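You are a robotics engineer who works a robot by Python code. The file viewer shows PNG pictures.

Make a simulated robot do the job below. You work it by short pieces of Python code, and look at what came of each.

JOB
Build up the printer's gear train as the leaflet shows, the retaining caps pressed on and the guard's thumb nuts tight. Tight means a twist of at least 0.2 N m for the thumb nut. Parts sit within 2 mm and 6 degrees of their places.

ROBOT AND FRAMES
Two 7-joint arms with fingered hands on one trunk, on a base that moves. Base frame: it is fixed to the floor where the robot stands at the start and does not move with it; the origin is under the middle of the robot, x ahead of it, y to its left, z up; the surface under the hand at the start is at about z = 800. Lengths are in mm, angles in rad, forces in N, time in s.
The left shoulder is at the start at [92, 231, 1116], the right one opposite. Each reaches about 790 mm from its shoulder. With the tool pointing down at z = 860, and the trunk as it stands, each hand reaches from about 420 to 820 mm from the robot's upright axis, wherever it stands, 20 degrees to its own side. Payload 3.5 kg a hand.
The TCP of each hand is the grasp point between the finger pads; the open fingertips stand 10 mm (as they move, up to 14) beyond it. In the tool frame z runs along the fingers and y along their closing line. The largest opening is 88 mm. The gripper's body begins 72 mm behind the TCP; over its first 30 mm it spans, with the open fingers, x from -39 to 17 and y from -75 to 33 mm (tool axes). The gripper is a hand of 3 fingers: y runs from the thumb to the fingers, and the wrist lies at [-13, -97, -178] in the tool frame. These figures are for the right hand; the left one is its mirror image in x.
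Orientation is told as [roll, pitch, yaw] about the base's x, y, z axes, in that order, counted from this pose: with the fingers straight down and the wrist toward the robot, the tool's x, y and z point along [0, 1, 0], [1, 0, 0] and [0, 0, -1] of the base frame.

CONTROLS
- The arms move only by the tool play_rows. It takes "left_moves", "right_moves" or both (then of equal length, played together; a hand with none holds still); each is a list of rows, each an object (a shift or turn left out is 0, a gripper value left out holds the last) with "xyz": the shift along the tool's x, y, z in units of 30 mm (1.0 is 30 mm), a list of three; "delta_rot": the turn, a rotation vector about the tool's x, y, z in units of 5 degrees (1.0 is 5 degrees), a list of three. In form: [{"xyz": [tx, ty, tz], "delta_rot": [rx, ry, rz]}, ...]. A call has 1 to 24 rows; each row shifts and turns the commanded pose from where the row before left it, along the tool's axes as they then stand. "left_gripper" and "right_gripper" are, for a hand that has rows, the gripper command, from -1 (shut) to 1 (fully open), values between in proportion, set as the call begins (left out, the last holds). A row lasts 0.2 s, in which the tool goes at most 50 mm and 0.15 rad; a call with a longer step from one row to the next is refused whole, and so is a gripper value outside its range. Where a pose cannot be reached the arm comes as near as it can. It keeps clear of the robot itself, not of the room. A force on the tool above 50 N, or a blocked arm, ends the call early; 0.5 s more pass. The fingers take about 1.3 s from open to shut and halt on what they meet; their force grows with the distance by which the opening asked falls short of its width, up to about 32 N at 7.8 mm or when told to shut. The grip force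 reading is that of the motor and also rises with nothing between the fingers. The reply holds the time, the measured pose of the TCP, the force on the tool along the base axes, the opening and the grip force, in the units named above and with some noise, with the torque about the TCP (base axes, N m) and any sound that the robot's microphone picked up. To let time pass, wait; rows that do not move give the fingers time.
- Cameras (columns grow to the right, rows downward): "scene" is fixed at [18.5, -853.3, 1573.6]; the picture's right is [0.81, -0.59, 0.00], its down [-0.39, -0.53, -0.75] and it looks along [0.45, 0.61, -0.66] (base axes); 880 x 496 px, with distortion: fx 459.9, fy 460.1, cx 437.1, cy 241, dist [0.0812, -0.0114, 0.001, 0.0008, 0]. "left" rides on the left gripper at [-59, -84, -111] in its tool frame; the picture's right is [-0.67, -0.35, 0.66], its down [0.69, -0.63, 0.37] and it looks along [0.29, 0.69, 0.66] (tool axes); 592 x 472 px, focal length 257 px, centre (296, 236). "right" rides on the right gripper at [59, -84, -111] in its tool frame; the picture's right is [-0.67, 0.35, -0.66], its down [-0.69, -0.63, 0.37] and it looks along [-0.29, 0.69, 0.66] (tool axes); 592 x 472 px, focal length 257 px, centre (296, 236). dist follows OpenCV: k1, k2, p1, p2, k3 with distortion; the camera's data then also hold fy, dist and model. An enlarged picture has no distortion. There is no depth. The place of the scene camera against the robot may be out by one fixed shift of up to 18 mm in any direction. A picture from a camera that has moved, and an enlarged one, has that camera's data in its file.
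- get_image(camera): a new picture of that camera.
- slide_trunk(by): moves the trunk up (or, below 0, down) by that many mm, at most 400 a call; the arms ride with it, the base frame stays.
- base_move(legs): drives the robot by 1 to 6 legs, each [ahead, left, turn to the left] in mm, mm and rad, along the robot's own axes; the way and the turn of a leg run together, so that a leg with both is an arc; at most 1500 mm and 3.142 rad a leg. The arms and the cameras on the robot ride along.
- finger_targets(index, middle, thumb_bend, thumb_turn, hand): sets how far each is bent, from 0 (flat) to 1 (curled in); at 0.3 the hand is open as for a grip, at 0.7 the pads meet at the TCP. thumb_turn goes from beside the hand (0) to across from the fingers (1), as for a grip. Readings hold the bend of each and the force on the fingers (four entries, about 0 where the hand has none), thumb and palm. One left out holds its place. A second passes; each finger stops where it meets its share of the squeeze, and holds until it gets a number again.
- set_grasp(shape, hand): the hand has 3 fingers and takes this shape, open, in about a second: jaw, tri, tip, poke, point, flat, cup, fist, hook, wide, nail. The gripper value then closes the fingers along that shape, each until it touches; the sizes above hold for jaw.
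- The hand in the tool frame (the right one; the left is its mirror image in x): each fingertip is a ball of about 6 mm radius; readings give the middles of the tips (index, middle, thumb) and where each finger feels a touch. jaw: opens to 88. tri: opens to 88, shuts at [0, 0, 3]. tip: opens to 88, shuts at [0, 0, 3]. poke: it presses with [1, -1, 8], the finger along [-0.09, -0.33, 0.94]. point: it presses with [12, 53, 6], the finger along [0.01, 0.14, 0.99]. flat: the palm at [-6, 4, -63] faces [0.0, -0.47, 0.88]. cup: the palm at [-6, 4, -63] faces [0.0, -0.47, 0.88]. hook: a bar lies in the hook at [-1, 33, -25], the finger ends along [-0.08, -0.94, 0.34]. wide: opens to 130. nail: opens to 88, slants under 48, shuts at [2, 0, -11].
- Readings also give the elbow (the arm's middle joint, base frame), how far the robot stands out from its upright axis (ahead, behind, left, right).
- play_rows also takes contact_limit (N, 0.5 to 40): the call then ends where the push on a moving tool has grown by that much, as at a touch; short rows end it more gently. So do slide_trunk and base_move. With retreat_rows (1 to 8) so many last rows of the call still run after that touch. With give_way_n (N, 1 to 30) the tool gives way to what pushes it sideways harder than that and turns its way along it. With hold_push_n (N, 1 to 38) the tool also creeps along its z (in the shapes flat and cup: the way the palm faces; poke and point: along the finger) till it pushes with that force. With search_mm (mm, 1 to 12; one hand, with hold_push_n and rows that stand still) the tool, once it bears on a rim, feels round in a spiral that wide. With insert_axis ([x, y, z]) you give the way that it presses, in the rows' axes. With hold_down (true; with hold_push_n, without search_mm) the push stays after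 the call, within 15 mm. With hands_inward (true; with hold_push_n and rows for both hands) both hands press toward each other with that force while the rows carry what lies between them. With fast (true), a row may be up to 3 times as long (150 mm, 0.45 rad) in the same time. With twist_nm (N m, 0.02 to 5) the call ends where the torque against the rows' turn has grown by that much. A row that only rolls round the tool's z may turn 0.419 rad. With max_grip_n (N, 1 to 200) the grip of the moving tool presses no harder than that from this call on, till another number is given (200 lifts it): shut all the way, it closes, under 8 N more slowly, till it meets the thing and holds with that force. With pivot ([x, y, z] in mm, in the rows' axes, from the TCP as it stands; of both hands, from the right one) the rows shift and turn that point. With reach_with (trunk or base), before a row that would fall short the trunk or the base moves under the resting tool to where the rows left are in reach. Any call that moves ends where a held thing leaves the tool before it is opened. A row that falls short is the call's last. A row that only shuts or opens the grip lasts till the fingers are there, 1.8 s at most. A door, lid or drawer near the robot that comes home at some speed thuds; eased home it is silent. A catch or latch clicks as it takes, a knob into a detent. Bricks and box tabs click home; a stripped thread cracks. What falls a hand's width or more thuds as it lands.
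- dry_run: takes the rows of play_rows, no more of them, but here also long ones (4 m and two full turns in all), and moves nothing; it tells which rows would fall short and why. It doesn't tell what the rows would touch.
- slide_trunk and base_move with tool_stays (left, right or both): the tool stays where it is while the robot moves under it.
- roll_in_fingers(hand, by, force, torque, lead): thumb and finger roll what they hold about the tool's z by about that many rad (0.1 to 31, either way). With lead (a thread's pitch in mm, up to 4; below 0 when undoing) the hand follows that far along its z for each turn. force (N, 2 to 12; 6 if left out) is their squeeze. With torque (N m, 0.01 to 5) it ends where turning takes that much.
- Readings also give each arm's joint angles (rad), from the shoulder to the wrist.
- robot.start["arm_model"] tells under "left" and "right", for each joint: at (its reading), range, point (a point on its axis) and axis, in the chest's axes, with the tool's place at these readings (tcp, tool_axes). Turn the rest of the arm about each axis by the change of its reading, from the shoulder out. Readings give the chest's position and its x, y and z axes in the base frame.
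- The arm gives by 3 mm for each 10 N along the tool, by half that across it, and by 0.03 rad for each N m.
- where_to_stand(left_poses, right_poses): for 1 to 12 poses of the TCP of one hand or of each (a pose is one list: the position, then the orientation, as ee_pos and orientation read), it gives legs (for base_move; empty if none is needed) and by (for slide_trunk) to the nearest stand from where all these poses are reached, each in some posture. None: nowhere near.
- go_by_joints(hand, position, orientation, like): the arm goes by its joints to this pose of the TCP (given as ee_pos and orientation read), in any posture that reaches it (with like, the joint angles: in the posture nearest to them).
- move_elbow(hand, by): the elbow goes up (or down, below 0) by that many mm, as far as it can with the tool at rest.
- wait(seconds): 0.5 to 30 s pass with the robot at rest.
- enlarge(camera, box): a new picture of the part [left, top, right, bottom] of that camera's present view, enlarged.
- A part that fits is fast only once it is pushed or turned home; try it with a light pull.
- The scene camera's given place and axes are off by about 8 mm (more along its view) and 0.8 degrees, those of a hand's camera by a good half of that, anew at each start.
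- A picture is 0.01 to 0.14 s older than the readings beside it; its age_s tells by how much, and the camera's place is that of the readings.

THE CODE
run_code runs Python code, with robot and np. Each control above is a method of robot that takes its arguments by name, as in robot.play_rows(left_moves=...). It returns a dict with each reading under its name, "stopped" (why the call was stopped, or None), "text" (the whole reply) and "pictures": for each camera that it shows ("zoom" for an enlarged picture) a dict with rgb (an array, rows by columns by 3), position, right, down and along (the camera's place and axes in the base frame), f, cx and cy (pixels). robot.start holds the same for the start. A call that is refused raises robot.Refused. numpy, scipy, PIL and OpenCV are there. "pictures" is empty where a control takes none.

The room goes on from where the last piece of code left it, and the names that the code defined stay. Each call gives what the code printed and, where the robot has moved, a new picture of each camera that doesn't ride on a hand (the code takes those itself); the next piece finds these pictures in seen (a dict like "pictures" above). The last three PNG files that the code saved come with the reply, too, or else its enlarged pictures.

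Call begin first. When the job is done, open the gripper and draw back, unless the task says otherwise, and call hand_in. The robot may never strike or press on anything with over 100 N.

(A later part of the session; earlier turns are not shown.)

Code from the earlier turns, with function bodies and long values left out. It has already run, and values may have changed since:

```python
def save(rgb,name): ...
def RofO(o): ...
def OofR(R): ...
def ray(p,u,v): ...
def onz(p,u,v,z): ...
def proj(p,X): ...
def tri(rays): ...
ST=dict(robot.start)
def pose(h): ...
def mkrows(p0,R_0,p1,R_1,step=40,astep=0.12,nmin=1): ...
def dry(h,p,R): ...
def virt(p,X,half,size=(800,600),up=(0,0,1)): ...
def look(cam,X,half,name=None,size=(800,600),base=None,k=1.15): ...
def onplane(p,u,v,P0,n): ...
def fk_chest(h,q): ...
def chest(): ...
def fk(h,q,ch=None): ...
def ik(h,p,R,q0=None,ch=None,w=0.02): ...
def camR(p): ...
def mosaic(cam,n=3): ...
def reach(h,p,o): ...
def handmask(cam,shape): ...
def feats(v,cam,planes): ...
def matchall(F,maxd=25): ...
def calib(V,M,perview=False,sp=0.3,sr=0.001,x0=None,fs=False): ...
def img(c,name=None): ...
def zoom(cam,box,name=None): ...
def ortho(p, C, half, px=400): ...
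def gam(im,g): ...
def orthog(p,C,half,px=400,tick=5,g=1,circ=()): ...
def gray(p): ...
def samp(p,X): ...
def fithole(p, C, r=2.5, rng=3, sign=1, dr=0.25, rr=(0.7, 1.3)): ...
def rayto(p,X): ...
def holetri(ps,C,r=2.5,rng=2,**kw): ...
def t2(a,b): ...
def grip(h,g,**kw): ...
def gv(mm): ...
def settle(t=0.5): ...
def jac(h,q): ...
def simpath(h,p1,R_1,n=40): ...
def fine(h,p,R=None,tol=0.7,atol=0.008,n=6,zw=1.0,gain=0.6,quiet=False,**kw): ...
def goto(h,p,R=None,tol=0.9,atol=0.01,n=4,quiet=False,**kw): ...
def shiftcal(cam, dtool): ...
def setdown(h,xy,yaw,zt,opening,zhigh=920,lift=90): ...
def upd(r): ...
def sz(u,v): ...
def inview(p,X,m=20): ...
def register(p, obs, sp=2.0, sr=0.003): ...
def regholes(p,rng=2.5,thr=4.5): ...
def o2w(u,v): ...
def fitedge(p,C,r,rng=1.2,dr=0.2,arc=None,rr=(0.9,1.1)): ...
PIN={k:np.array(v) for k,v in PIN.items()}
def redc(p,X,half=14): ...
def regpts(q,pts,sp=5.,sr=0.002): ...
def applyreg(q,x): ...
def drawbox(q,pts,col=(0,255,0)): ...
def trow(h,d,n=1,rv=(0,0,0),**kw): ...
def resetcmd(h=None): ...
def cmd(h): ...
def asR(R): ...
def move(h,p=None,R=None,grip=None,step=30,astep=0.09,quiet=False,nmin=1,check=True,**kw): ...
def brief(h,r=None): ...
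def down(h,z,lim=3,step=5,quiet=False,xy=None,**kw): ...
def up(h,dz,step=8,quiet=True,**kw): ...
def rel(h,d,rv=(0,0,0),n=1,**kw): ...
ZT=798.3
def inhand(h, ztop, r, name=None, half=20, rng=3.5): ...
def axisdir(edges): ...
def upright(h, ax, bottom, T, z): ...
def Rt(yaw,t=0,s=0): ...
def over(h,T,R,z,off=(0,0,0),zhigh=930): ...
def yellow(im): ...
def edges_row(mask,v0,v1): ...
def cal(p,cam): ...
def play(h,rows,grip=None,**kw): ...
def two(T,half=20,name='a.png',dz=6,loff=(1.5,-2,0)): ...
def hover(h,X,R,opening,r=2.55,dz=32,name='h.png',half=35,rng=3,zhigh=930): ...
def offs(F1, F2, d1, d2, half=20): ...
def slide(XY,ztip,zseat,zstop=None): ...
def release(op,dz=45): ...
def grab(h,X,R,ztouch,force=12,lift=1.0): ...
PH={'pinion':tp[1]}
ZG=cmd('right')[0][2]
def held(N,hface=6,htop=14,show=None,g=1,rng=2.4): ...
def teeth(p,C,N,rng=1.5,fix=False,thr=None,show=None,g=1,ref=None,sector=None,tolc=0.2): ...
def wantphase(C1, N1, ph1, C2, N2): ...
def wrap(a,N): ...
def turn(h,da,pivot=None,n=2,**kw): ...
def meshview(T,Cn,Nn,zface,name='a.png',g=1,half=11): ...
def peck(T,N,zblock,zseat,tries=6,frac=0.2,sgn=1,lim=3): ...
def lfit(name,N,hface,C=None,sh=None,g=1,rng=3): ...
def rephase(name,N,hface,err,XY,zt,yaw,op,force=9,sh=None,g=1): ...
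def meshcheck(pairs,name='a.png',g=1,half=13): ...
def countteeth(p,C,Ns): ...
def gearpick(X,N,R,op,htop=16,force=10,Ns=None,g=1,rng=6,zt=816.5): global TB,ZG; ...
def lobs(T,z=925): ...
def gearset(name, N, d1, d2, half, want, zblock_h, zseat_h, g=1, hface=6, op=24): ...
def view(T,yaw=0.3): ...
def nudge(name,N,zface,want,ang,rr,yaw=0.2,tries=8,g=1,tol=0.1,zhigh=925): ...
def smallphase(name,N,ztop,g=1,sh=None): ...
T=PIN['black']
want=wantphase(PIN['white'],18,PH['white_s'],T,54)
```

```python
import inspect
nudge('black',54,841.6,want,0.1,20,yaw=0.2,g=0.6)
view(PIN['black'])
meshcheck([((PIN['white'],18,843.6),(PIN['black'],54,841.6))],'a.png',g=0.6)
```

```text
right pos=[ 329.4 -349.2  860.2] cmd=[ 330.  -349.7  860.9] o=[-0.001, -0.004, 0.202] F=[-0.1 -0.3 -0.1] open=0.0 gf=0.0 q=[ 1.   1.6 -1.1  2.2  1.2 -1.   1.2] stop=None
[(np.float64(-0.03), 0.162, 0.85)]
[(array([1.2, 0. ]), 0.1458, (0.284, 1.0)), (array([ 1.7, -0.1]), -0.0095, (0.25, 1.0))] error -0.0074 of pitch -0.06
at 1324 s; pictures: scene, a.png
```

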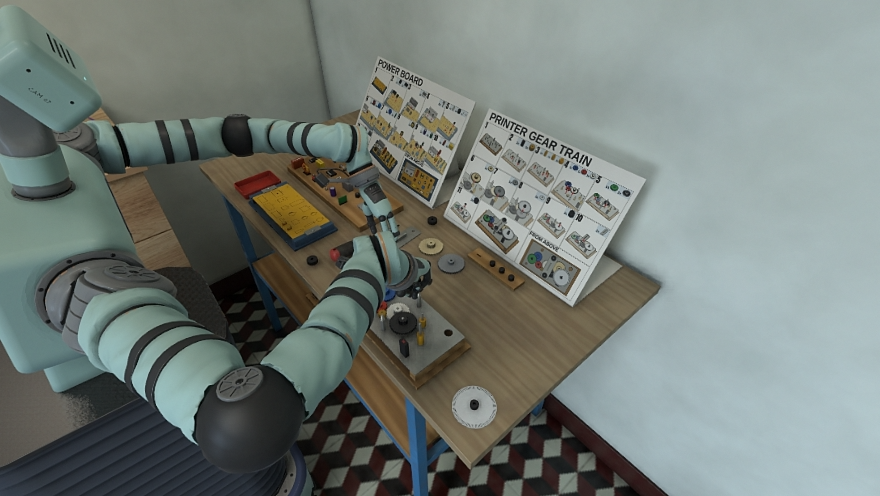

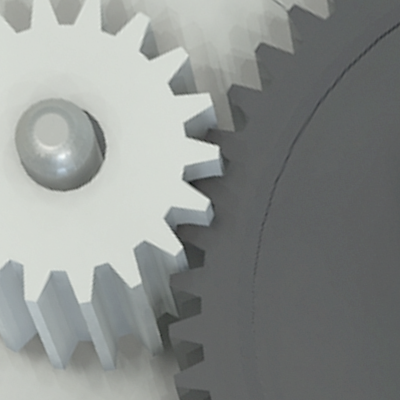

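```python
sh=[]
PH['black_s']=smallphase('black',18,852.6,g=0.6,sh=sh); save(sh[0],'b.png')
up('left',60,step=15)
move('left',[350,90,1000],[0,0,-1.0])
upd(robot.set_grasp(shape='tri',hand='right'))
print(dry('right',[524,-163,930],Rt(0.4,-0.03))['text'])
print(simpath('right',np.array([524,-163,930.]),Rt(0.4,-0.03)))
```

```text
black [ 1.8 -0.1] (0.06774704168130435, 0.275, 1.0)
  !! off by 6.3
left pos=[347.9  90.5 999.1] cmd=[349.8  90.  999.9] o=[-0.003, -0.011, -1.007] F=[ 0.5 -0.5 -0.3] open=36.5 gf=0.1 q=[ 1.4  1.2 -0.8  1.9  2.  -1.3  0.4] stop=None
every row is in reach
right fingertips at the last pose, as now bent (base frame): [[564.0, -139.0, 928.0], [572.0, -151.0, 927.0], [478.0, -183.0, 927.0]]
(np.float64(1.386365491762915), np.float64(0.922), array([1.45, 0.83, 1.47, 0.37, 1.28, 1.64, 2.03]), array([ 1.52,  0.79, -1.1 ,  1.3 ,  1.5 , -1.21,  0.81]))
at 1330 s; pictures: scene, b.png
```

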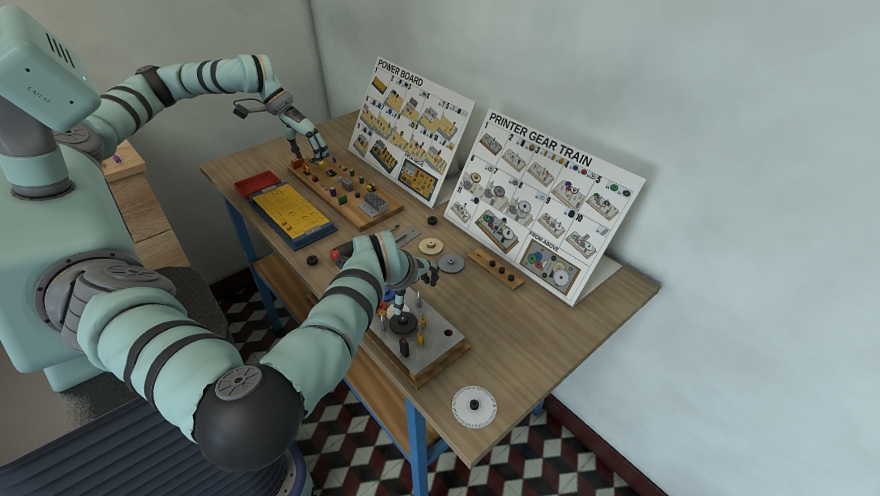

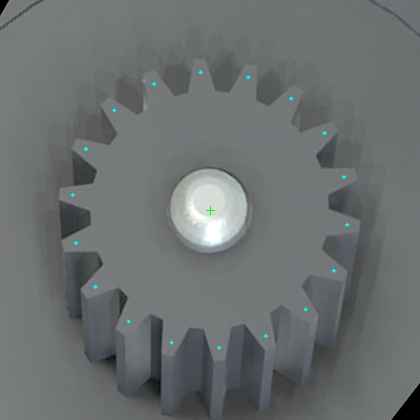

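```python
TT=-0.03; R_=Rt(0.4,TT)
gearpick((524,-163),60,R_,36,htop=17,force=10,Ns=[16,18,20,22,24],g=1,rng=7)
```

```text
hover [ 524.67 -172.42  847.42] (array([ 517.55, -165.75,  815.3 ]), np.float64(2.7493749999999997), np.float32(9.510833))
big (array([ 517.55, -165.85,  804.3 ]), 0.013540491793309158, 0.26, 0.58)
small [(0.241, 20), (0.197, 22), (0.128, 18)]
touch 817.0009940890262 None
right pos=[ 517.5 -164.8  816.9] cmd=[ 517.5 -165.7  817. ] o=[-0.002, -0.028, 0.397] F=[ 0.3 -0.1  0.6] open=12.6 gf=7.1 q=[ 1.4  0.7 -1.2  1.2  1.3 -1.   0.8] stop=None
[[6.3, 11.1, 3.0], [-8.3, 11.6, 4.0], [0.6, -13.2, 2.5]] [[5.4, 6.4, 3.1], [-7.0, 8.3, 3.9], [-0.7, -9.9, 3.2]]
at 1349 s; pictures: scene, h.png
```

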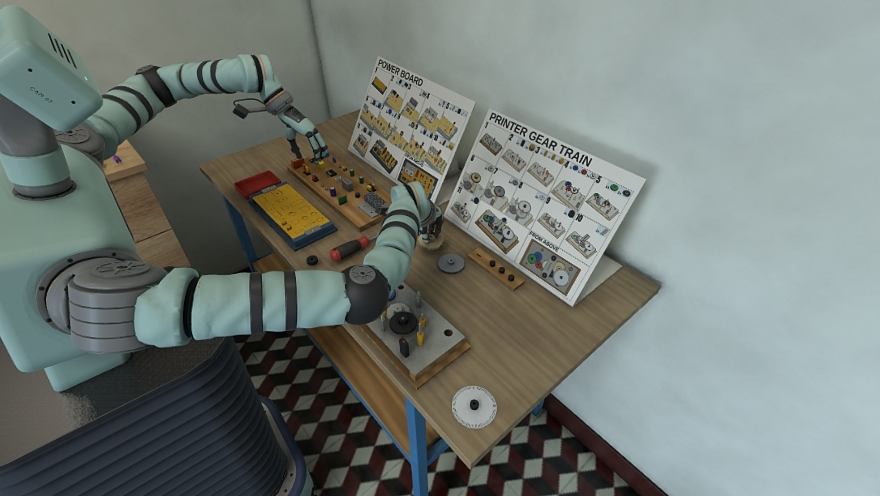

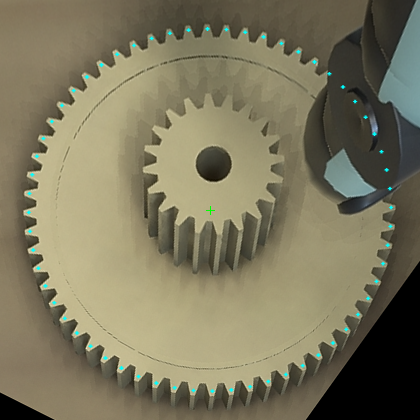

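```python
T=PIN['cream']; R_=Rt(0.15,TT)
up('right',930-cmd('right')[0][2],step=12)
r=over('right',T,R_,T[2]+(ZG-ZT)+12,off=(0.3,0,0))
lobs(T)
F1,F2=two(T,36,'a.png',0)
```

```text
right pos=[ 343.6 -370.8  893.8] cmd=[ 344.8 -369.9  894.4] o=[-0.002, -0.034, 0.156] F=[0.4 0.  0.5] open=11.9 gf=7.3 q=[ 1.1  1.7 -1.1  2.1  1.3 -0.9  1.2] stop=None
  !! off by 5.1
at 1364 s; pictures: scene, a.png
```

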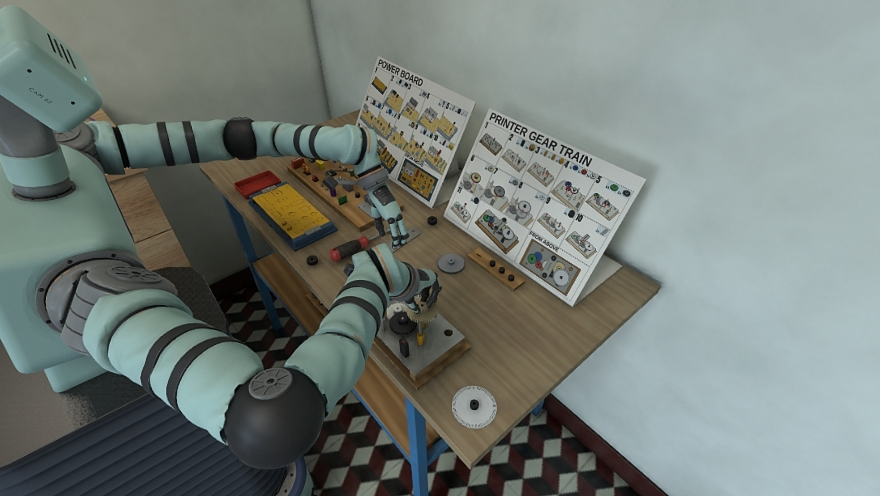

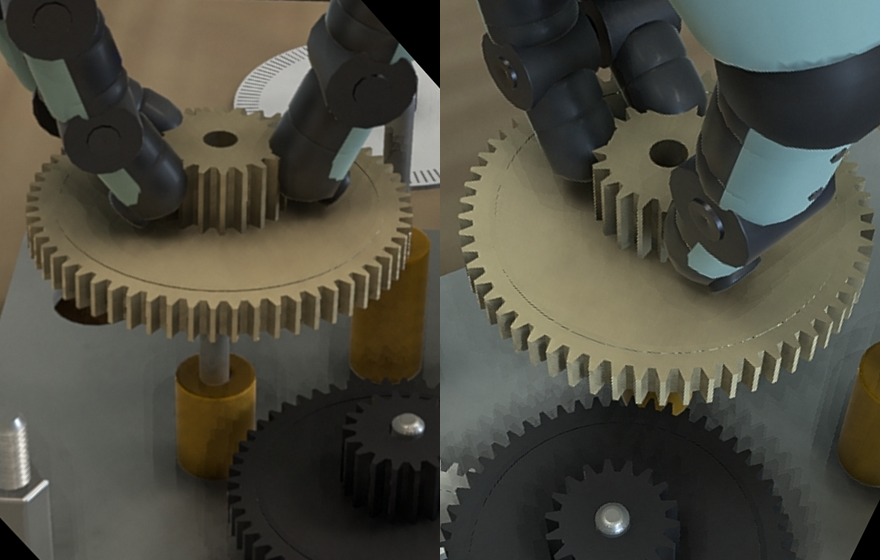

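```python
want=wantphase(PIN['black'],18,PH['black_s'],T,60)
ok=gearset('cream',60,6,9,36,want,853.6,844.6,g=1); print(ok)
q=look('left',np.array([T[0],T[1],855.]),40,'a.png',(700,560))
```

```text
offset [-0.82 -1.26]
held: centre-tcp [ -0.1  -1.3 -12.7] phase -0.015 (0.234, 0.38)
phase turn -0.029
right pos=[ 345.6 -368.7  876.6] cmd=[ 345.7 -368.6  877.5] o=[0.0, -0.03, 0.121] F=[ 0.5 -1.2 -1. ] open=11.8 gf=6.8 q=[ 1.1  1.6 -1.1  2.1  1.2 -1.   1.2] stop=None
right pos=[ 345.  -369.1  868.4] cmd=[ 345.7 -368.6  868.3] o=[0.0, -0.03, 0.123] F=[-0.3  1.7 -0.5] open=11.5 gf=9.8 q=[ 1.   1.6 -1.1  2.1  1.2 -0.9  1.2] stop=None
right pos=[ 345.8 -368.9  866.5] cmd=[ 345.7 -368.6  866.5] o=[0.0, -0.03, 0.123] F=[-0.5  1.7  0. ] open=12.5 gf=9.6 q=[ 1.   1.6 -1.1  2.1  1.2 -0.9  1.2] stop=stopped in row 8 (right hand): the force on the tool changed by as much as 
seat error 3.2
True
at 1371 s; pictures: scene, a.png
```

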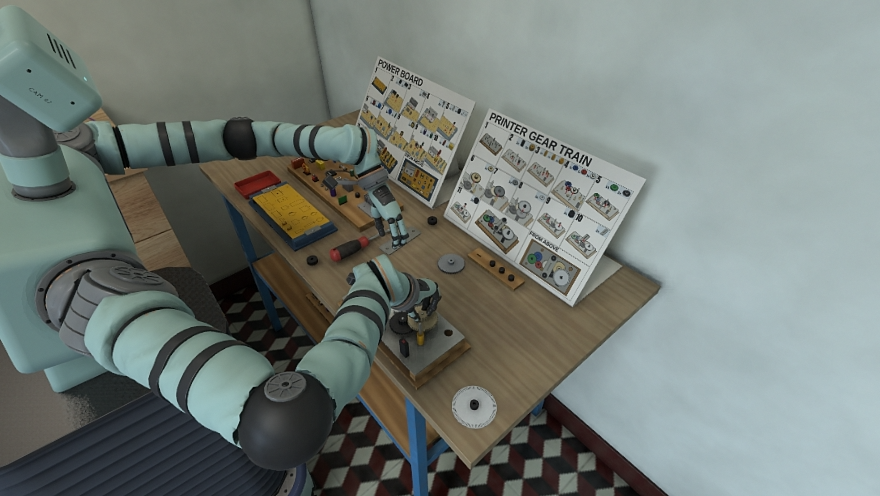

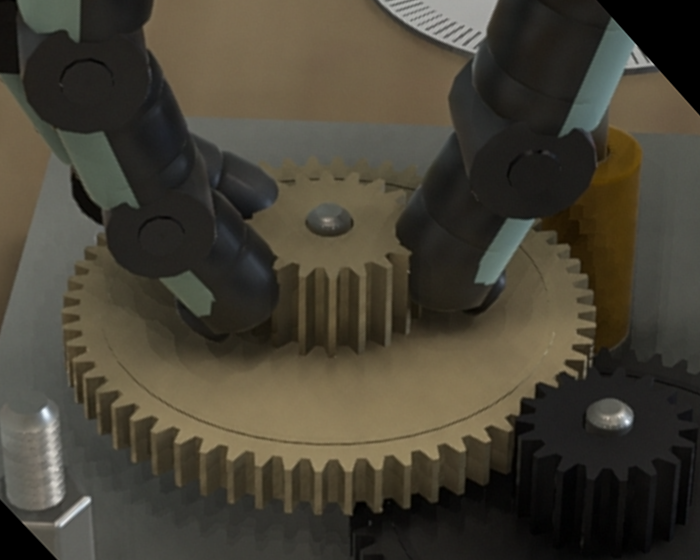

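```python
release(25,dz=40)
up('right',930-cmd('right')[0][2],step=10)
view(T)
meshcheck([((PIN['black'],18,852.6),(PIN['cream'],60,850.6))],'a.png',g=0.7)
sh=[]; PH['cream_s']=smallphase('cream',20,861.6,g=1,sh=sh); save(sh[0],'b.png')
q=look('left',np.array([T[0]-10,T[1],850.]),55,'c.png',(900,600))
```

```text
Traceback (most recent call last):
  File "code146", line 1, in <module>
    release(25,dz=40)
    ~~~~~~~^^^^^^^^^^
  File "code108", line 3, in release
    grip('right',gv(op)); settle(); r=up('right',dz,step=4,contact_limit=6); assert not r['stopped'],r['stopped']
                                                                                    ^^^^^^^^^^^^^^^^
AssertionError: stopped in row 2 (right hand): the held thing left the tool; the commanded pose is now the measured one
at 1374 s; pictures: scene
```

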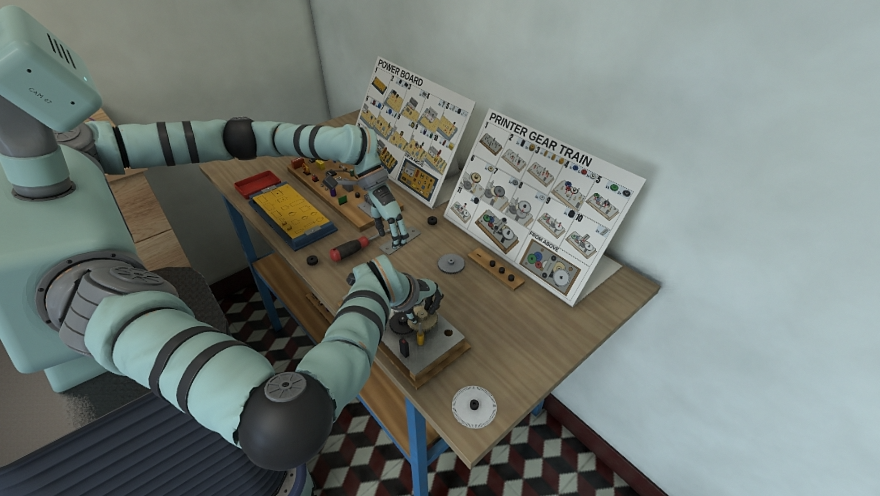

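```python
resetcmd(); brief('right'); print(ST.get('right_touch'))
q=look('left',np.array([T[0],T[1],855.]),40,'a.png',(700,560))
```

```text
right pos=[ 345.8 -369.   864.4] cmd=[ 345.8 -369.   864.4] o=[0.0, -0.03, 0.121] F=[0.8 0.1 0.2] open=24.5 gf=0.0 q=[ 1.   1.6 -1.1  2.1  1.2 -0.9  1.2] stop=stopped in row 2 (right hand): the held thing left the tool; the commanded 
[None, None, [3.2, -22.5, 10.4]]
at 1374 s; pictures: a.png
```

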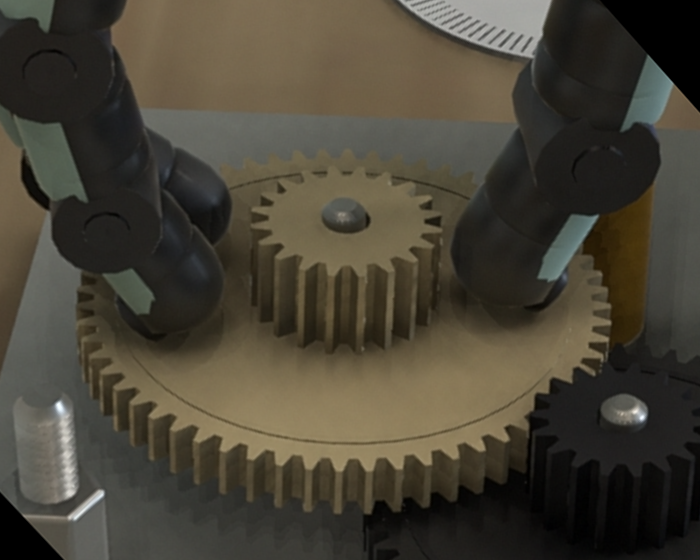

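```python
r=up('right',35,step=4,contact_limit=6); print(r['stopped'])
if not r['stopped']:
    up('right',930-cmd('right')[0][2],step=10)
    view(T)
    meshcheck([((PIN['black'],18,852.6),(PIN['cream'],60,850.6))],'a.png',g=0.7)
    sh=[]; PH['cream_s']=smallphase('cream',20,861.6,g=1,sh=sh); save(sh[0],'b.png')
    q=look('left',np.array([T[0]-10,T[1],850.]),55,'c.png',(900,600))
```

```text
None
[(array([0.7, 1.3]), 0.063, (0.258, 1.0)), (array([0.9, 1.1]), 0.0231, (0.267, 1.0))] error 0.0386 of pitch 0.37
cream [1.  1.1] (-0.012531570904063833, 0.262, 1.0)
at 1380 s; pictures: scene, a.png, b.png, c.png
```

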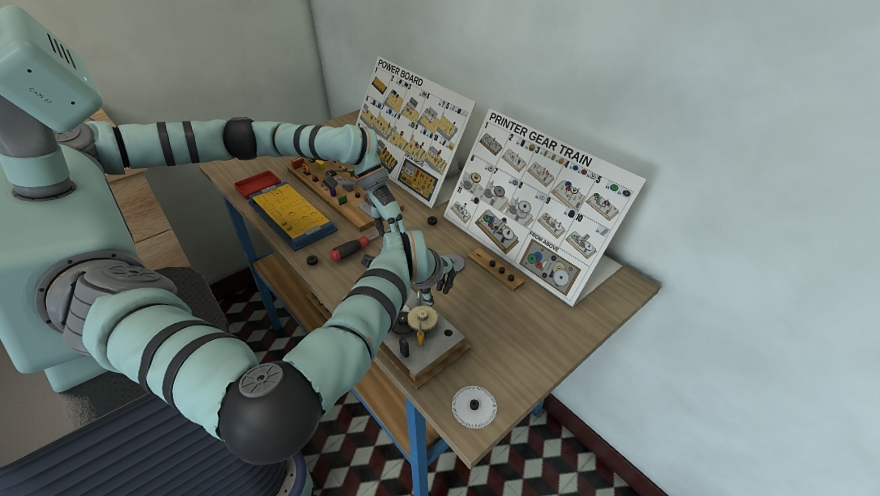

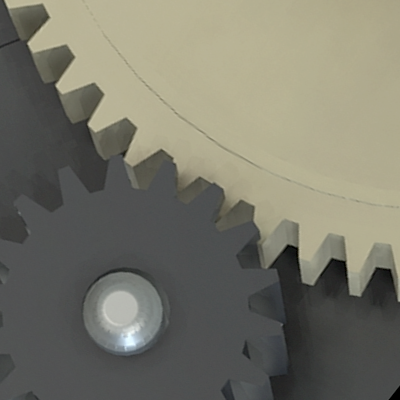

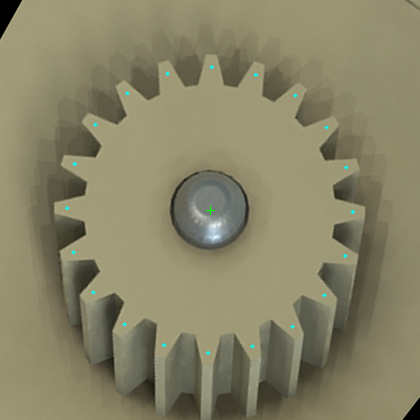

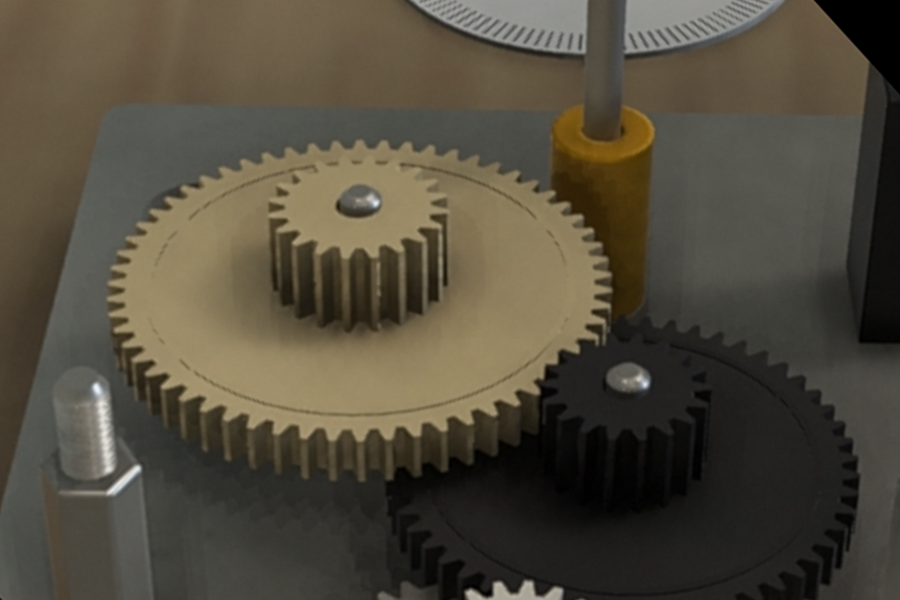

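```python
PH['black_s']=0.063
want=wantphase(PIN['black'],18,PH['black_s'],T,60)
nudge('cream',60,850.6,want,-0.3,22,yaw=0.2)
view(T)
meshcheck([((PIN['black'],18,852.6),(PIN['cream'],60,850.6))],'a.png',g=0.7)
sh=[]; PH['cream_s']=smallphase('cream',20,861.6,g=1,sh=sh)
```

```text
right pos=[ 363.4 -379.3  870.4] cmd=[ 364.7 -378.7  870.2] o=[0.005, 0.003, 0.203] F=[ 0.  -0.1  0.1] open=0.1 gf=0.0 q=[ 1.1  1.6 -1.   2.   1.4 -0.9  1. ] stop=None
[(np.float64(0.32), 0.212, 0.62), (np.float64(0.02), 0.19, 0.54)]
[(array([2. , 0.6]), 0.0631, (0.263, 1.0)), (array([1.7, 0.4]), -0.0462, (0.23, 1.0))] error 0.0031 of pitch 0.03
cream [1.8 0.5] (0.022304145102069364, 0.26, 1.0)
at 1396 s; pictures: scene, a.png
```

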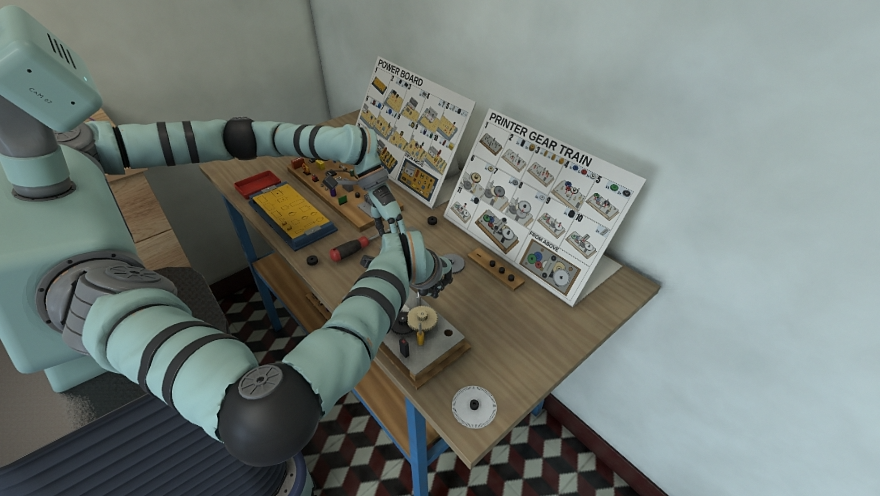

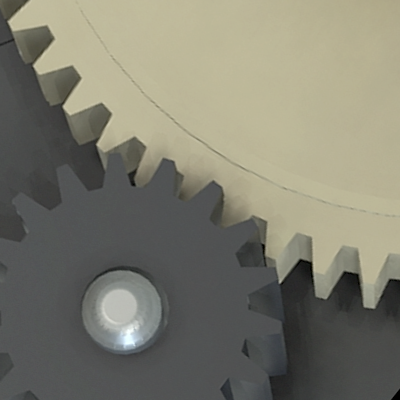

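```python
move('left',[340,-135,935],[0,0,-1.45],step=15)
upd(robot.set_grasp(shape='tri',hand='right'))
R_=Rt(0.3,-0.01)
f,q=hover('right',[520,-243,ZT+14],R_,26,r=2.65,half=40,rng=8,name=None)
sh=[]; TB=teeth(q['raw'],f[0]-[0,0,8],64,rng=0.9,show=sh); print(TB); save(sh[0],'h.png')
```

```text
left pos=[ 341.2 -134.1  935.4] cmd=[ 340.6 -134.6  935.2] o=[0.0, 0.001, -1.454] F=[ 0.4 -0.5  1.1] open=36.5 gf=0.0 q=[ 1.5  0.5 -1.   1.5  1.9 -1.4  0.2] stop=None
hover [ 519.75 -252.44  844.17] (array([ 519.35, -244.5 ,  812.3 ]), np.float64(2.7493749999999997), np.float32(7.227922))
(array([ 519.35, -244.6 ,  804.3 ]), 0.043602801096003015, 0.258, 0.55)
at 1407 s; pictures: scene, h.png
```

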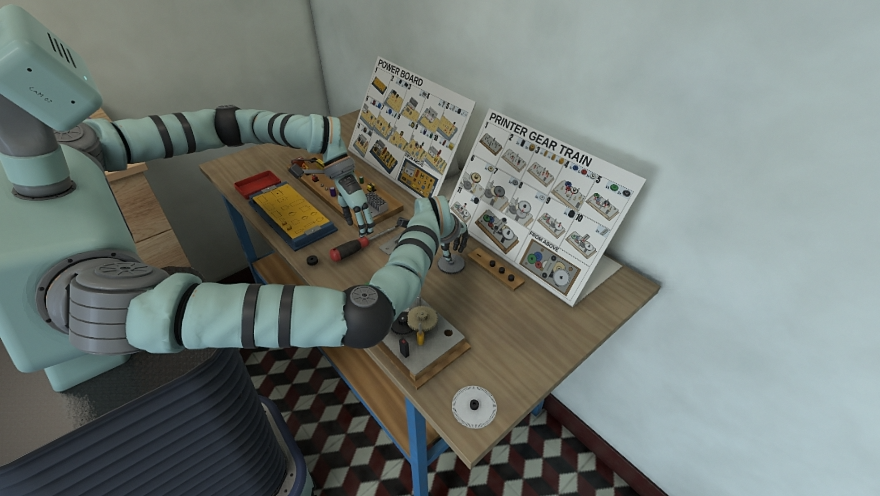

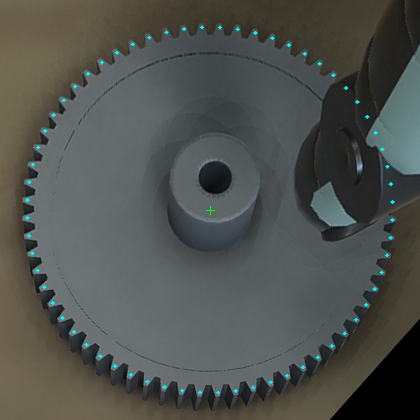

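```python
grab('right',f[0],R_,816.5,force=7,lift=-0.8); ZG=cmd('right')[0][2]+0.8
def snap(half=40):
    p=cmd('right')[0]; return look('right',p+[0,0,-8],half,size=(440,440))['rgb']
ims=[snap()]
up('right',7,step=2); settle(); ims.append(snap()); print(ST['right_fingertips'],ST['right_touch'])
upd(robot.wait(seconds=8)); ims.append(snap()); print(ST['right_fingertips'],ST['right_touch']); brief('right')
save(np.hstack(ims),'a.png')
```

```text
touch 816.1093385677234 None
right pos=[ 520.1 -243.3  815.6] cmd=[ 519.4 -244.4  815.3] o=[0.003, -0.008, 0.298] F=[0.7 0.  1.2] open=7.3 gf=6.1 q=[ 1.3  0.9 -1.1  1.3  1.3 -1.   0.8] stop=None
[[7.6, 8.5, 3.3], [-7.9, 10.9, 2.3], [0.1, -10.3, 1.7]] [[5.3, 6.2, 2.8], [-5.1, 8.4, 2.6], [0.1, -6.7, 4.2]]
[[7.7, 7.4, 2.6], [-7.9, 10.9, 2.3], [0.1, -10.3, 1.7]] [[5.3, 5.4, 2.5], [-5.0, 7.1, 3.7], [0.0, -6.1, 2.4]]
[[7.0, 7.4, 2.9], [-6.4, 10.4, 3.1], [-1.2, -10.4, 1.4]] [[5.5, 5.6, 2.9], [-3.8, 7.4, 3.7], [-0.2, -5.8, 3.5]]
right pos=[ 519.6 -243.   821.4] cmd=[ 519.4 -244.4  822.3] o=[0.003, -0.01, 0.298] F=[ 0.   0.3 -0.4] open=7.0 gf=7.3 q=[ 1.3  0.9 -1.1  1.3  1.3 -1.   0.8] stop=None
at 1423 s; pictures: scene, a.png
```

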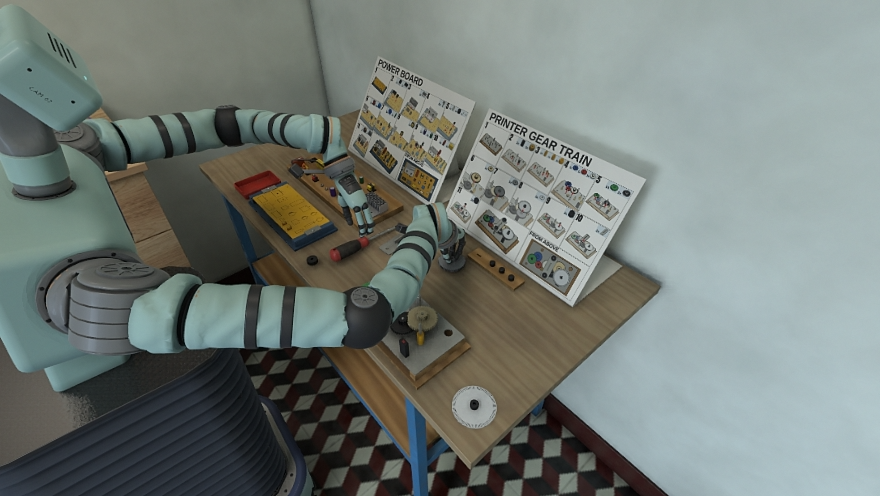

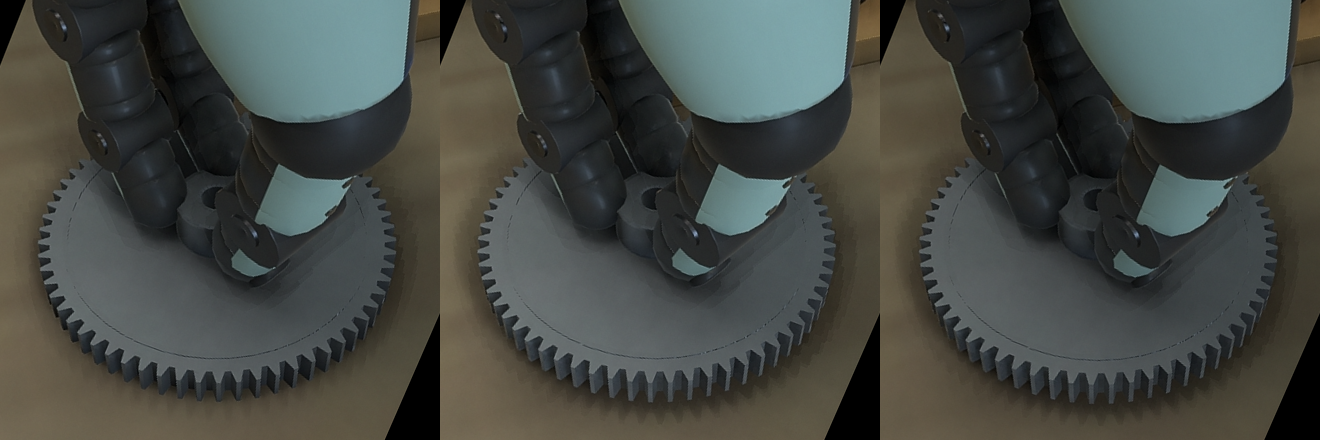

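```python
import cv2
def shift(a,b,box):
    l,t,r_,bt=box
    A=cv2.cvtColor(np.asarray(a).astype(np.uint8),cv2.COLOR_RGB2GRAY).astype(np.float32); B=cv2.cvtColor(np.asarray(b).astype(np.uint8),cv2.COLOR_RGB2GRAY).astype(np.float32)
    k=4; A=cv2.resize(A,None,fx=k,fy=k,interpolation=cv2.INTER_CUBIC); B=cv2.resize(B,None,fx=k,fy=k,interpolation=cv2.INTER_CUBIC)
    m=10
    res=cv2.matchTemplate(B[(t-m)*k:(bt+m)*k,(l-m)*k:(r_+m)*k],A[t*k:bt*k,l*k:r_*k],cv2.TM_CCOEFF_NORMED)
    _,v,_,loc=cv2.minMaxLoc(res); return np.array(loc)/k-m,round(v,2)
upd(robot.wait(seconds=8)); ims.append(snap())
for im in ims[1:]:
    print([shift(ims[0],im,b) for b in [(180,175,216,225),(170,360,260,400),(35,210,75,280),(365,210,402,280),(80,110,125,170),(225,200,290,270)]])
save(np.hstack(ims[2:]),'a.png')
```

```text
[(array([0., 1.]), 0.97), (array([-8.25, -0.5 ]), 0.91), (array([-0.5 , -4.25]), 0.9), (array([-0.75,  6.25]), 0.94), (array([-0.25,  1.5 ]), 0.9), (array([ 0.5 , -0.75]), 0.99)]
[(array([2.  , 2.25]), 0.95), (array([-7. ,  1.5]), 0.91), (array([ 1.  , -3.75]), 0.9), (array([1., 8.]), 0.94), (array([3. , 0.5]), 0.92), (array([1.75, 0.5 ]), 0.99)]
[(array([2.  , 2.25]), 0.95), (array([-7. ,  1.5]), 0.91), (array([ 1.  , -3.75]), 0.9), (array([1., 8.]), 0.94), (array([3. , 0.5]), 0.92), (array([1.75, 0.5 ]), 0.99)]
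at 1431 s; pictures: scene, a.png
```

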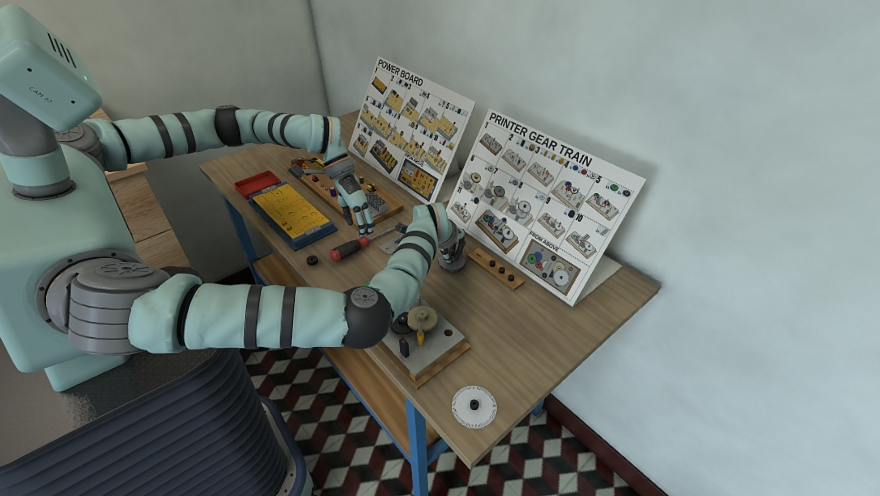

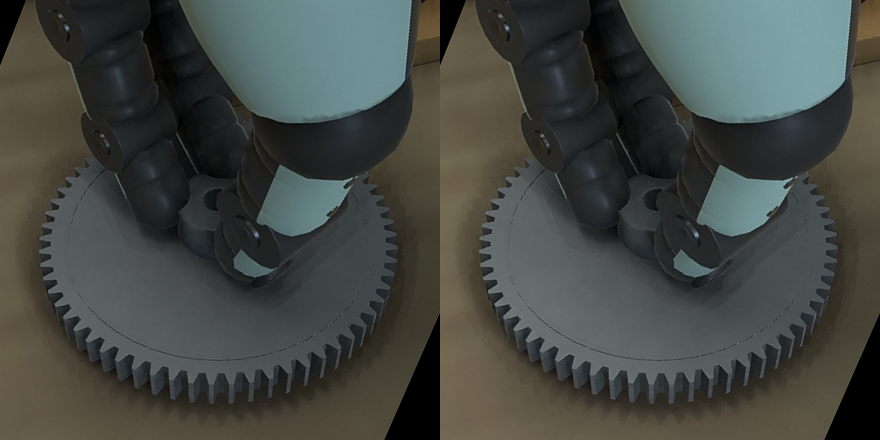

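```python
T=PIN['gray']; R_=Rt(0.2,-0.01)
up('right',930-cmd('right')[0][2],step=10)
XY=T[:2]+[1.0,0.9]
move('right',[*XY,930],R_,step=16,quiet=True)
down('right',T[2]+(ZG-ZT)+7,lim=2,step=4,xy=XY); settle()
F1,F2=two(T,38,'a.png',-3)
```

```text
right pos=[ 318.  -399.6  910.4] cmd=[ 318.2 -400.4  910.4] o=[0.005, -0.007, 0.201] F=[0.1 0.1 0.4] open=6.7 gf=7.4 q=[ 1.   1.8 -1.   2.2  1.5 -0.8  0.9] stop=None
at 1440 s; pictures: scene, a.png
```

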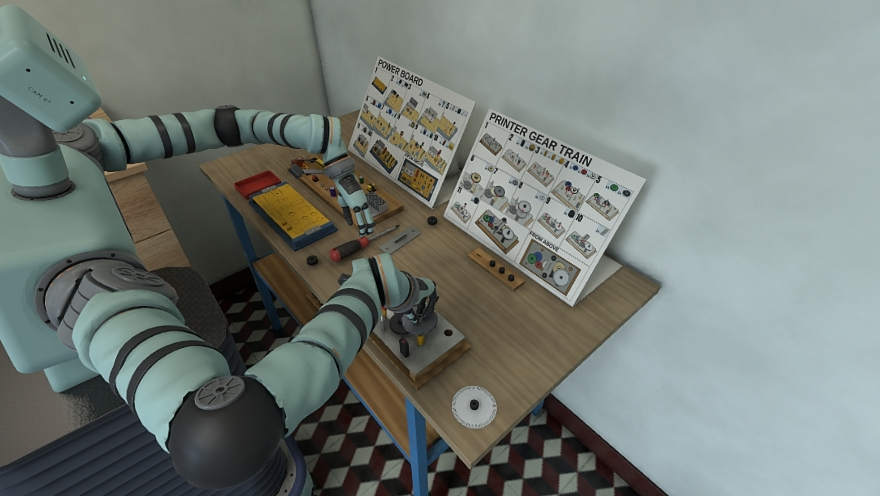

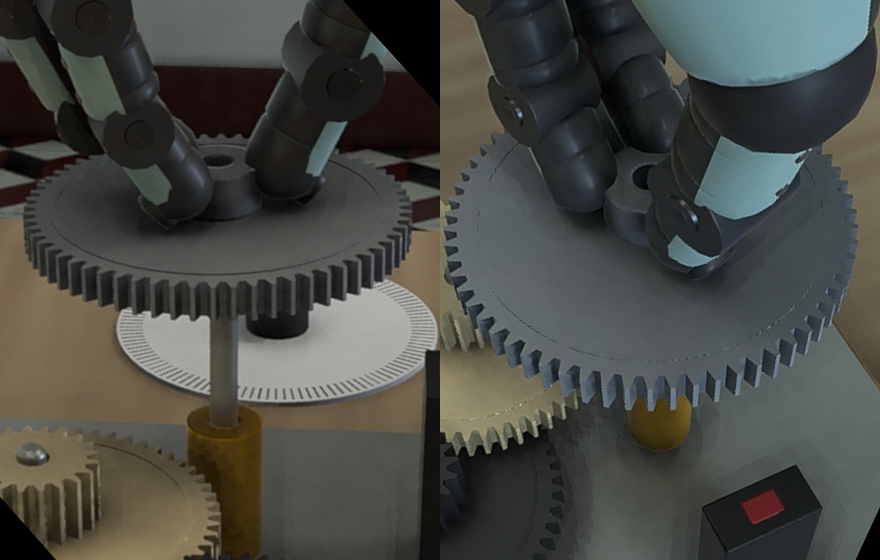

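```python
want=wantphase(PIN['cream'],20,PH['cream_s'],T,64)
ok=gearset('gray',64,-6.5,-10,38,want,863,853.6,g=1); print(ok)
q=look('left',np.array([T[0],T[1],862.]),45,'a.png',(700,560))
```

```text
offset [0.92 1.5 ]
held: centre-tcp [  1.5   -0.3  -11.81] phase 0.0345 (0.234, 0.41)
phase turn -0.047
right pos=[ 317.4 -400.6  899.2] cmd=[ 317.2 -401.9  898.4] o=[0.004, -0.012, 0.152] F=[-1.3  0.7  0.6] open=6.8 gf=6.8 q=[ 1.   1.8 -1.   2.2  1.4 -0.8  1. ] stop=None
right pos=[ 317.6 -400.8  876.4] cmd=[ 317.2 -401.9  876.4] o=[0.004, -0.012, 0.152] F=[-2.   1.   0.4] open=5.9 gf=7.3 q=[ 0.9  1.8 -1.   2.2  1.3 -0.8  1.1] stop=None
right pos=[ 316.1 -401.1  874.3] cmd=[ 317.2 -401.9  874.3] o=[0.003, -0.011, 0.154] F=[-1.5  1.1  1.1] open=5.9 gf=6.4 q=[ 0.9  1.7 -1.   2.2  1.3 -0.8  1.1] stop=stopped in row 7 (right hand): the force on the tool changed by as much as 
seat error 2.9
True
at 1448 s; pictures: scene, a.png
```

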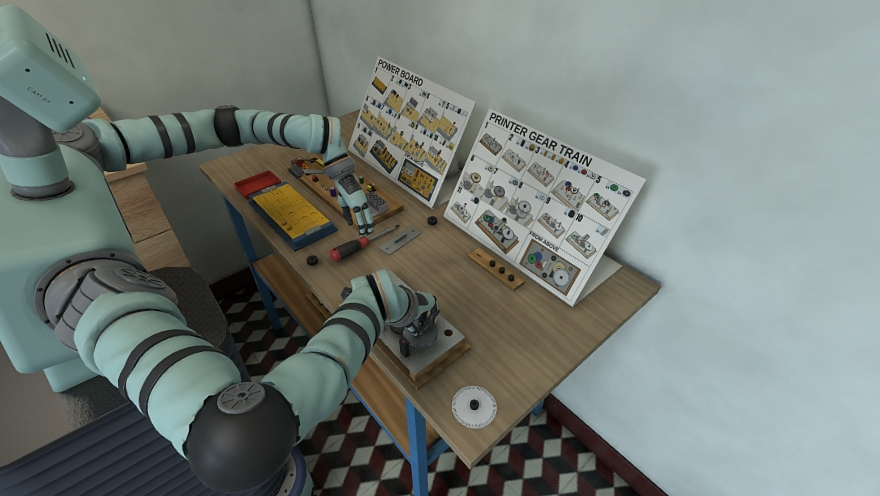

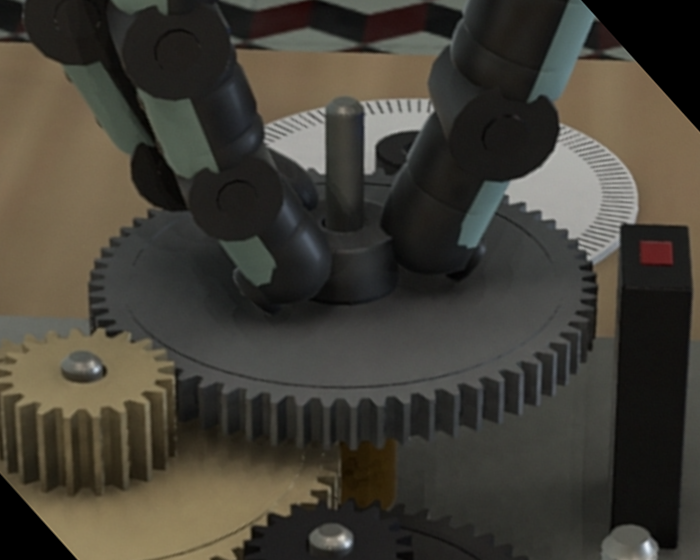

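```python
def release(op,dz=45):
    grip('right',gv(op)); settle(); z0=cmd('right')[0][2]; XY=cmd('right')[0][:2]
    r=up('right',dz,step=4,contact_limit=6)
    if r['stopped'] and 'left the tool' in r['stopped'] and ST['right_opening']>op-4 if 'right_opening' in ST else False:
        print('note:',r['stopped']); resetcmd(); r=move('right',[*XY,z0+dz],step=4,contact_limit=6,quiet=True,check=False)
    assert not r['stopped'],r['stopped']
print([k for k in ST if k.startswith('right')])
release(22,dz=35)
up('right',930-cmd('right')[0][2],step=10)
view(T)
meshcheck([((PIN['cream'],20,861.6),(PIN['gray'],64,859.6))],'a.png',g=0.8)
```

```text
['right_ee_pos', 'right_orientation', 'right_wrist_force', 'right_moment', 'right_opening', 'right_grasp_force', 'right_shape', 'right_bend', 'right_finger forces', 'right_fingertips', 'right_joint angles', 'right_elbow', "right joints allow a turn about the tool's z of", 'right hand out of reach, approached as far as the arm can', 'right_touch']
[(array([1.6, 0.5]), 0.0238, (0.286, 1.0)), (array([ 1.9, -0.2]), -0.0093, (0.225, 1.0))] error -0.004 of pitch -0.04
at 1455 s; pictures: scene, a.png
```

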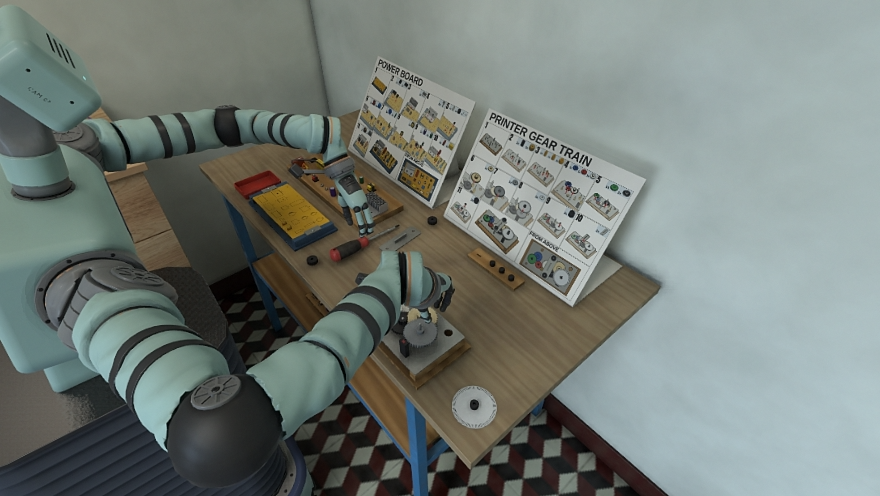

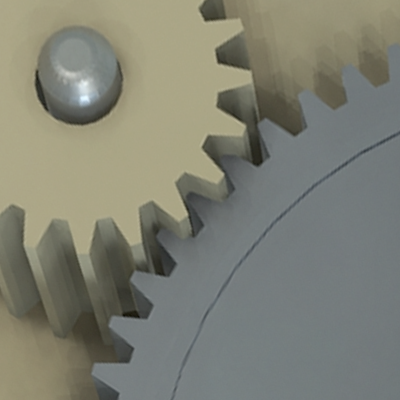

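```python
for yw in [-0.8,-0.6,-0.4,-0.2,0.0,0.2]:
    for z in [930,815]:
        L,q6,mg,qe=simpath('right',np.array([325,-555,z*1.]),Rt(yw,-0.01))
        print(yw,z,round(L,2),round(q6,2),mg.round(2),qe.round(2),dry('right',[325,-555,z],Rt(yw,-0.01))['text'].split('\n')[0][:60])
print(ST['right_elbow'])
```

```text
-0.8 930 1.53 0.82 [1.97 0.68 1.6  0.46 1.11 1.51 1.16] [ 0.99  1.84 -0.96  1.96  1.45 -1.35  1.84] every row is in reach
-0.8 815 1.74 0.8 [1.97 0.74 1.52 0.47 1.11 1.66 1.01] [ 0.82  1.67 -1.05  1.89  1.11 -1.21  1.99] every row is in reach
-0.6 930 1.13 0.82 [1.97 0.66 1.6  0.48 1.11 1.74 1.44] [ 0.95  1.9  -0.97  1.95  1.44 -1.12  1.56] every row is in reach
-0.6 815 1.37 0.77 [1.93 0.74 1.52 0.48 1.11 1.88 1.25] [ 0.78  1.71 -1.05  1.89  1.06 -0.98  1.75] every row is in reach
-0.4 930 0.72 0.8 [1.97 0.62 1.58 0.49 1.11 1.96 1.76] [ 0.93  1.94 -0.99  1.93  1.48 -0.91  1.24] every row is in reach
-0.4 815 1.01 0.71 [1.91 0.73 1.51 0.49 1.11 2.04 1.53] [ 0.75  1.75 -1.05  1.86  1.05 -0.76  1.47] every row is in reach
-0.2 930 0.32 0.74 [1.97 0.6  1.56 0.49 1.11 2.04 2.15] [ 0.91  1.97 -1.    1.88  1.63 -0.74  0.86] every row is in reach
-0.2 815 0.64 0.56 [1.9  0.73 1.49 0.49 1.11 2.04 1.9 ] [ 0.74  1.77 -1.07  1.81  1.16 -0.56  1.11] every row is in reach
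0.0 930 0.27 0.65 [1.97 0.6  1.54 0.49 0.97 2.04 2.45] [ 0.91  1.97 -1.02  1.82  1.89 -0.65  0.4 ] every row is in reach
0.0 815 0.51 0.41 [1.91 0.73 1.47 0.49 1.11 2.04 2.44] [ 0.75  1.78 -1.1   1.75  1.48 -0.41  0.57] every row is in reach
0.2 930 0.65 0.67 [1.97 0.61 1.53 0.49 0.65 2.04 2.45] [ 0.91  1.95 -1.03  1.74  2.22 -0.67 -0.07] every row is in reach
0.2 815 0.98 0.4 [1.88 0.73 1.5  0.49 0.87 2.04 2.45] [ 0.72  1.76 -1.07  1.67  1.99 -0.4  -0.11] every row is in reach
[-15.9, -577.1, 1175.1]
at 1455 s; pictures: scene
```

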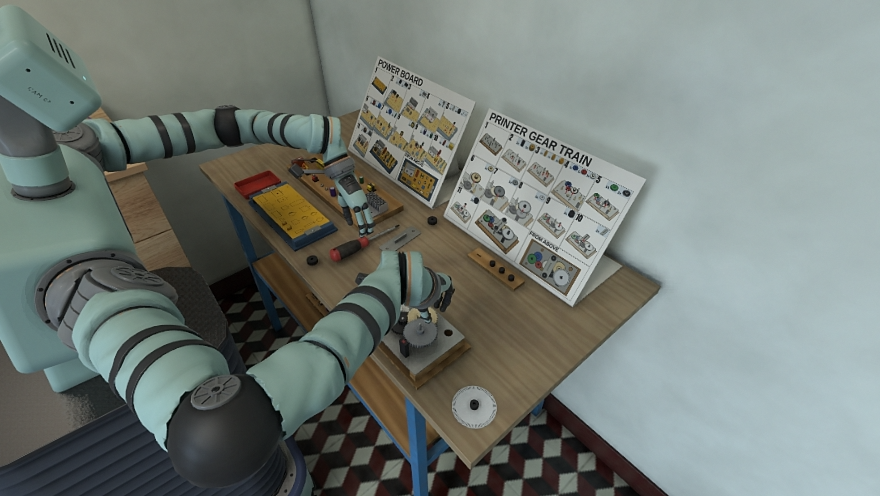

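```python
R_=Rt(-0.4,-0.01)
f,q=hover('right',[325,-555,ZT+10],R_,26,r=None,half=48,dz=45,name=None)
save(q['rgb'],'a.png'); save(gam(orthog(q['raw'],np.array([325,-555,ZT+1.5]),48,600),0.7),'b.png')
```

```text
hover [ 318.73 -562.12  853.47] None
at 1461 s; pictures: scene, a.png, b.png
```

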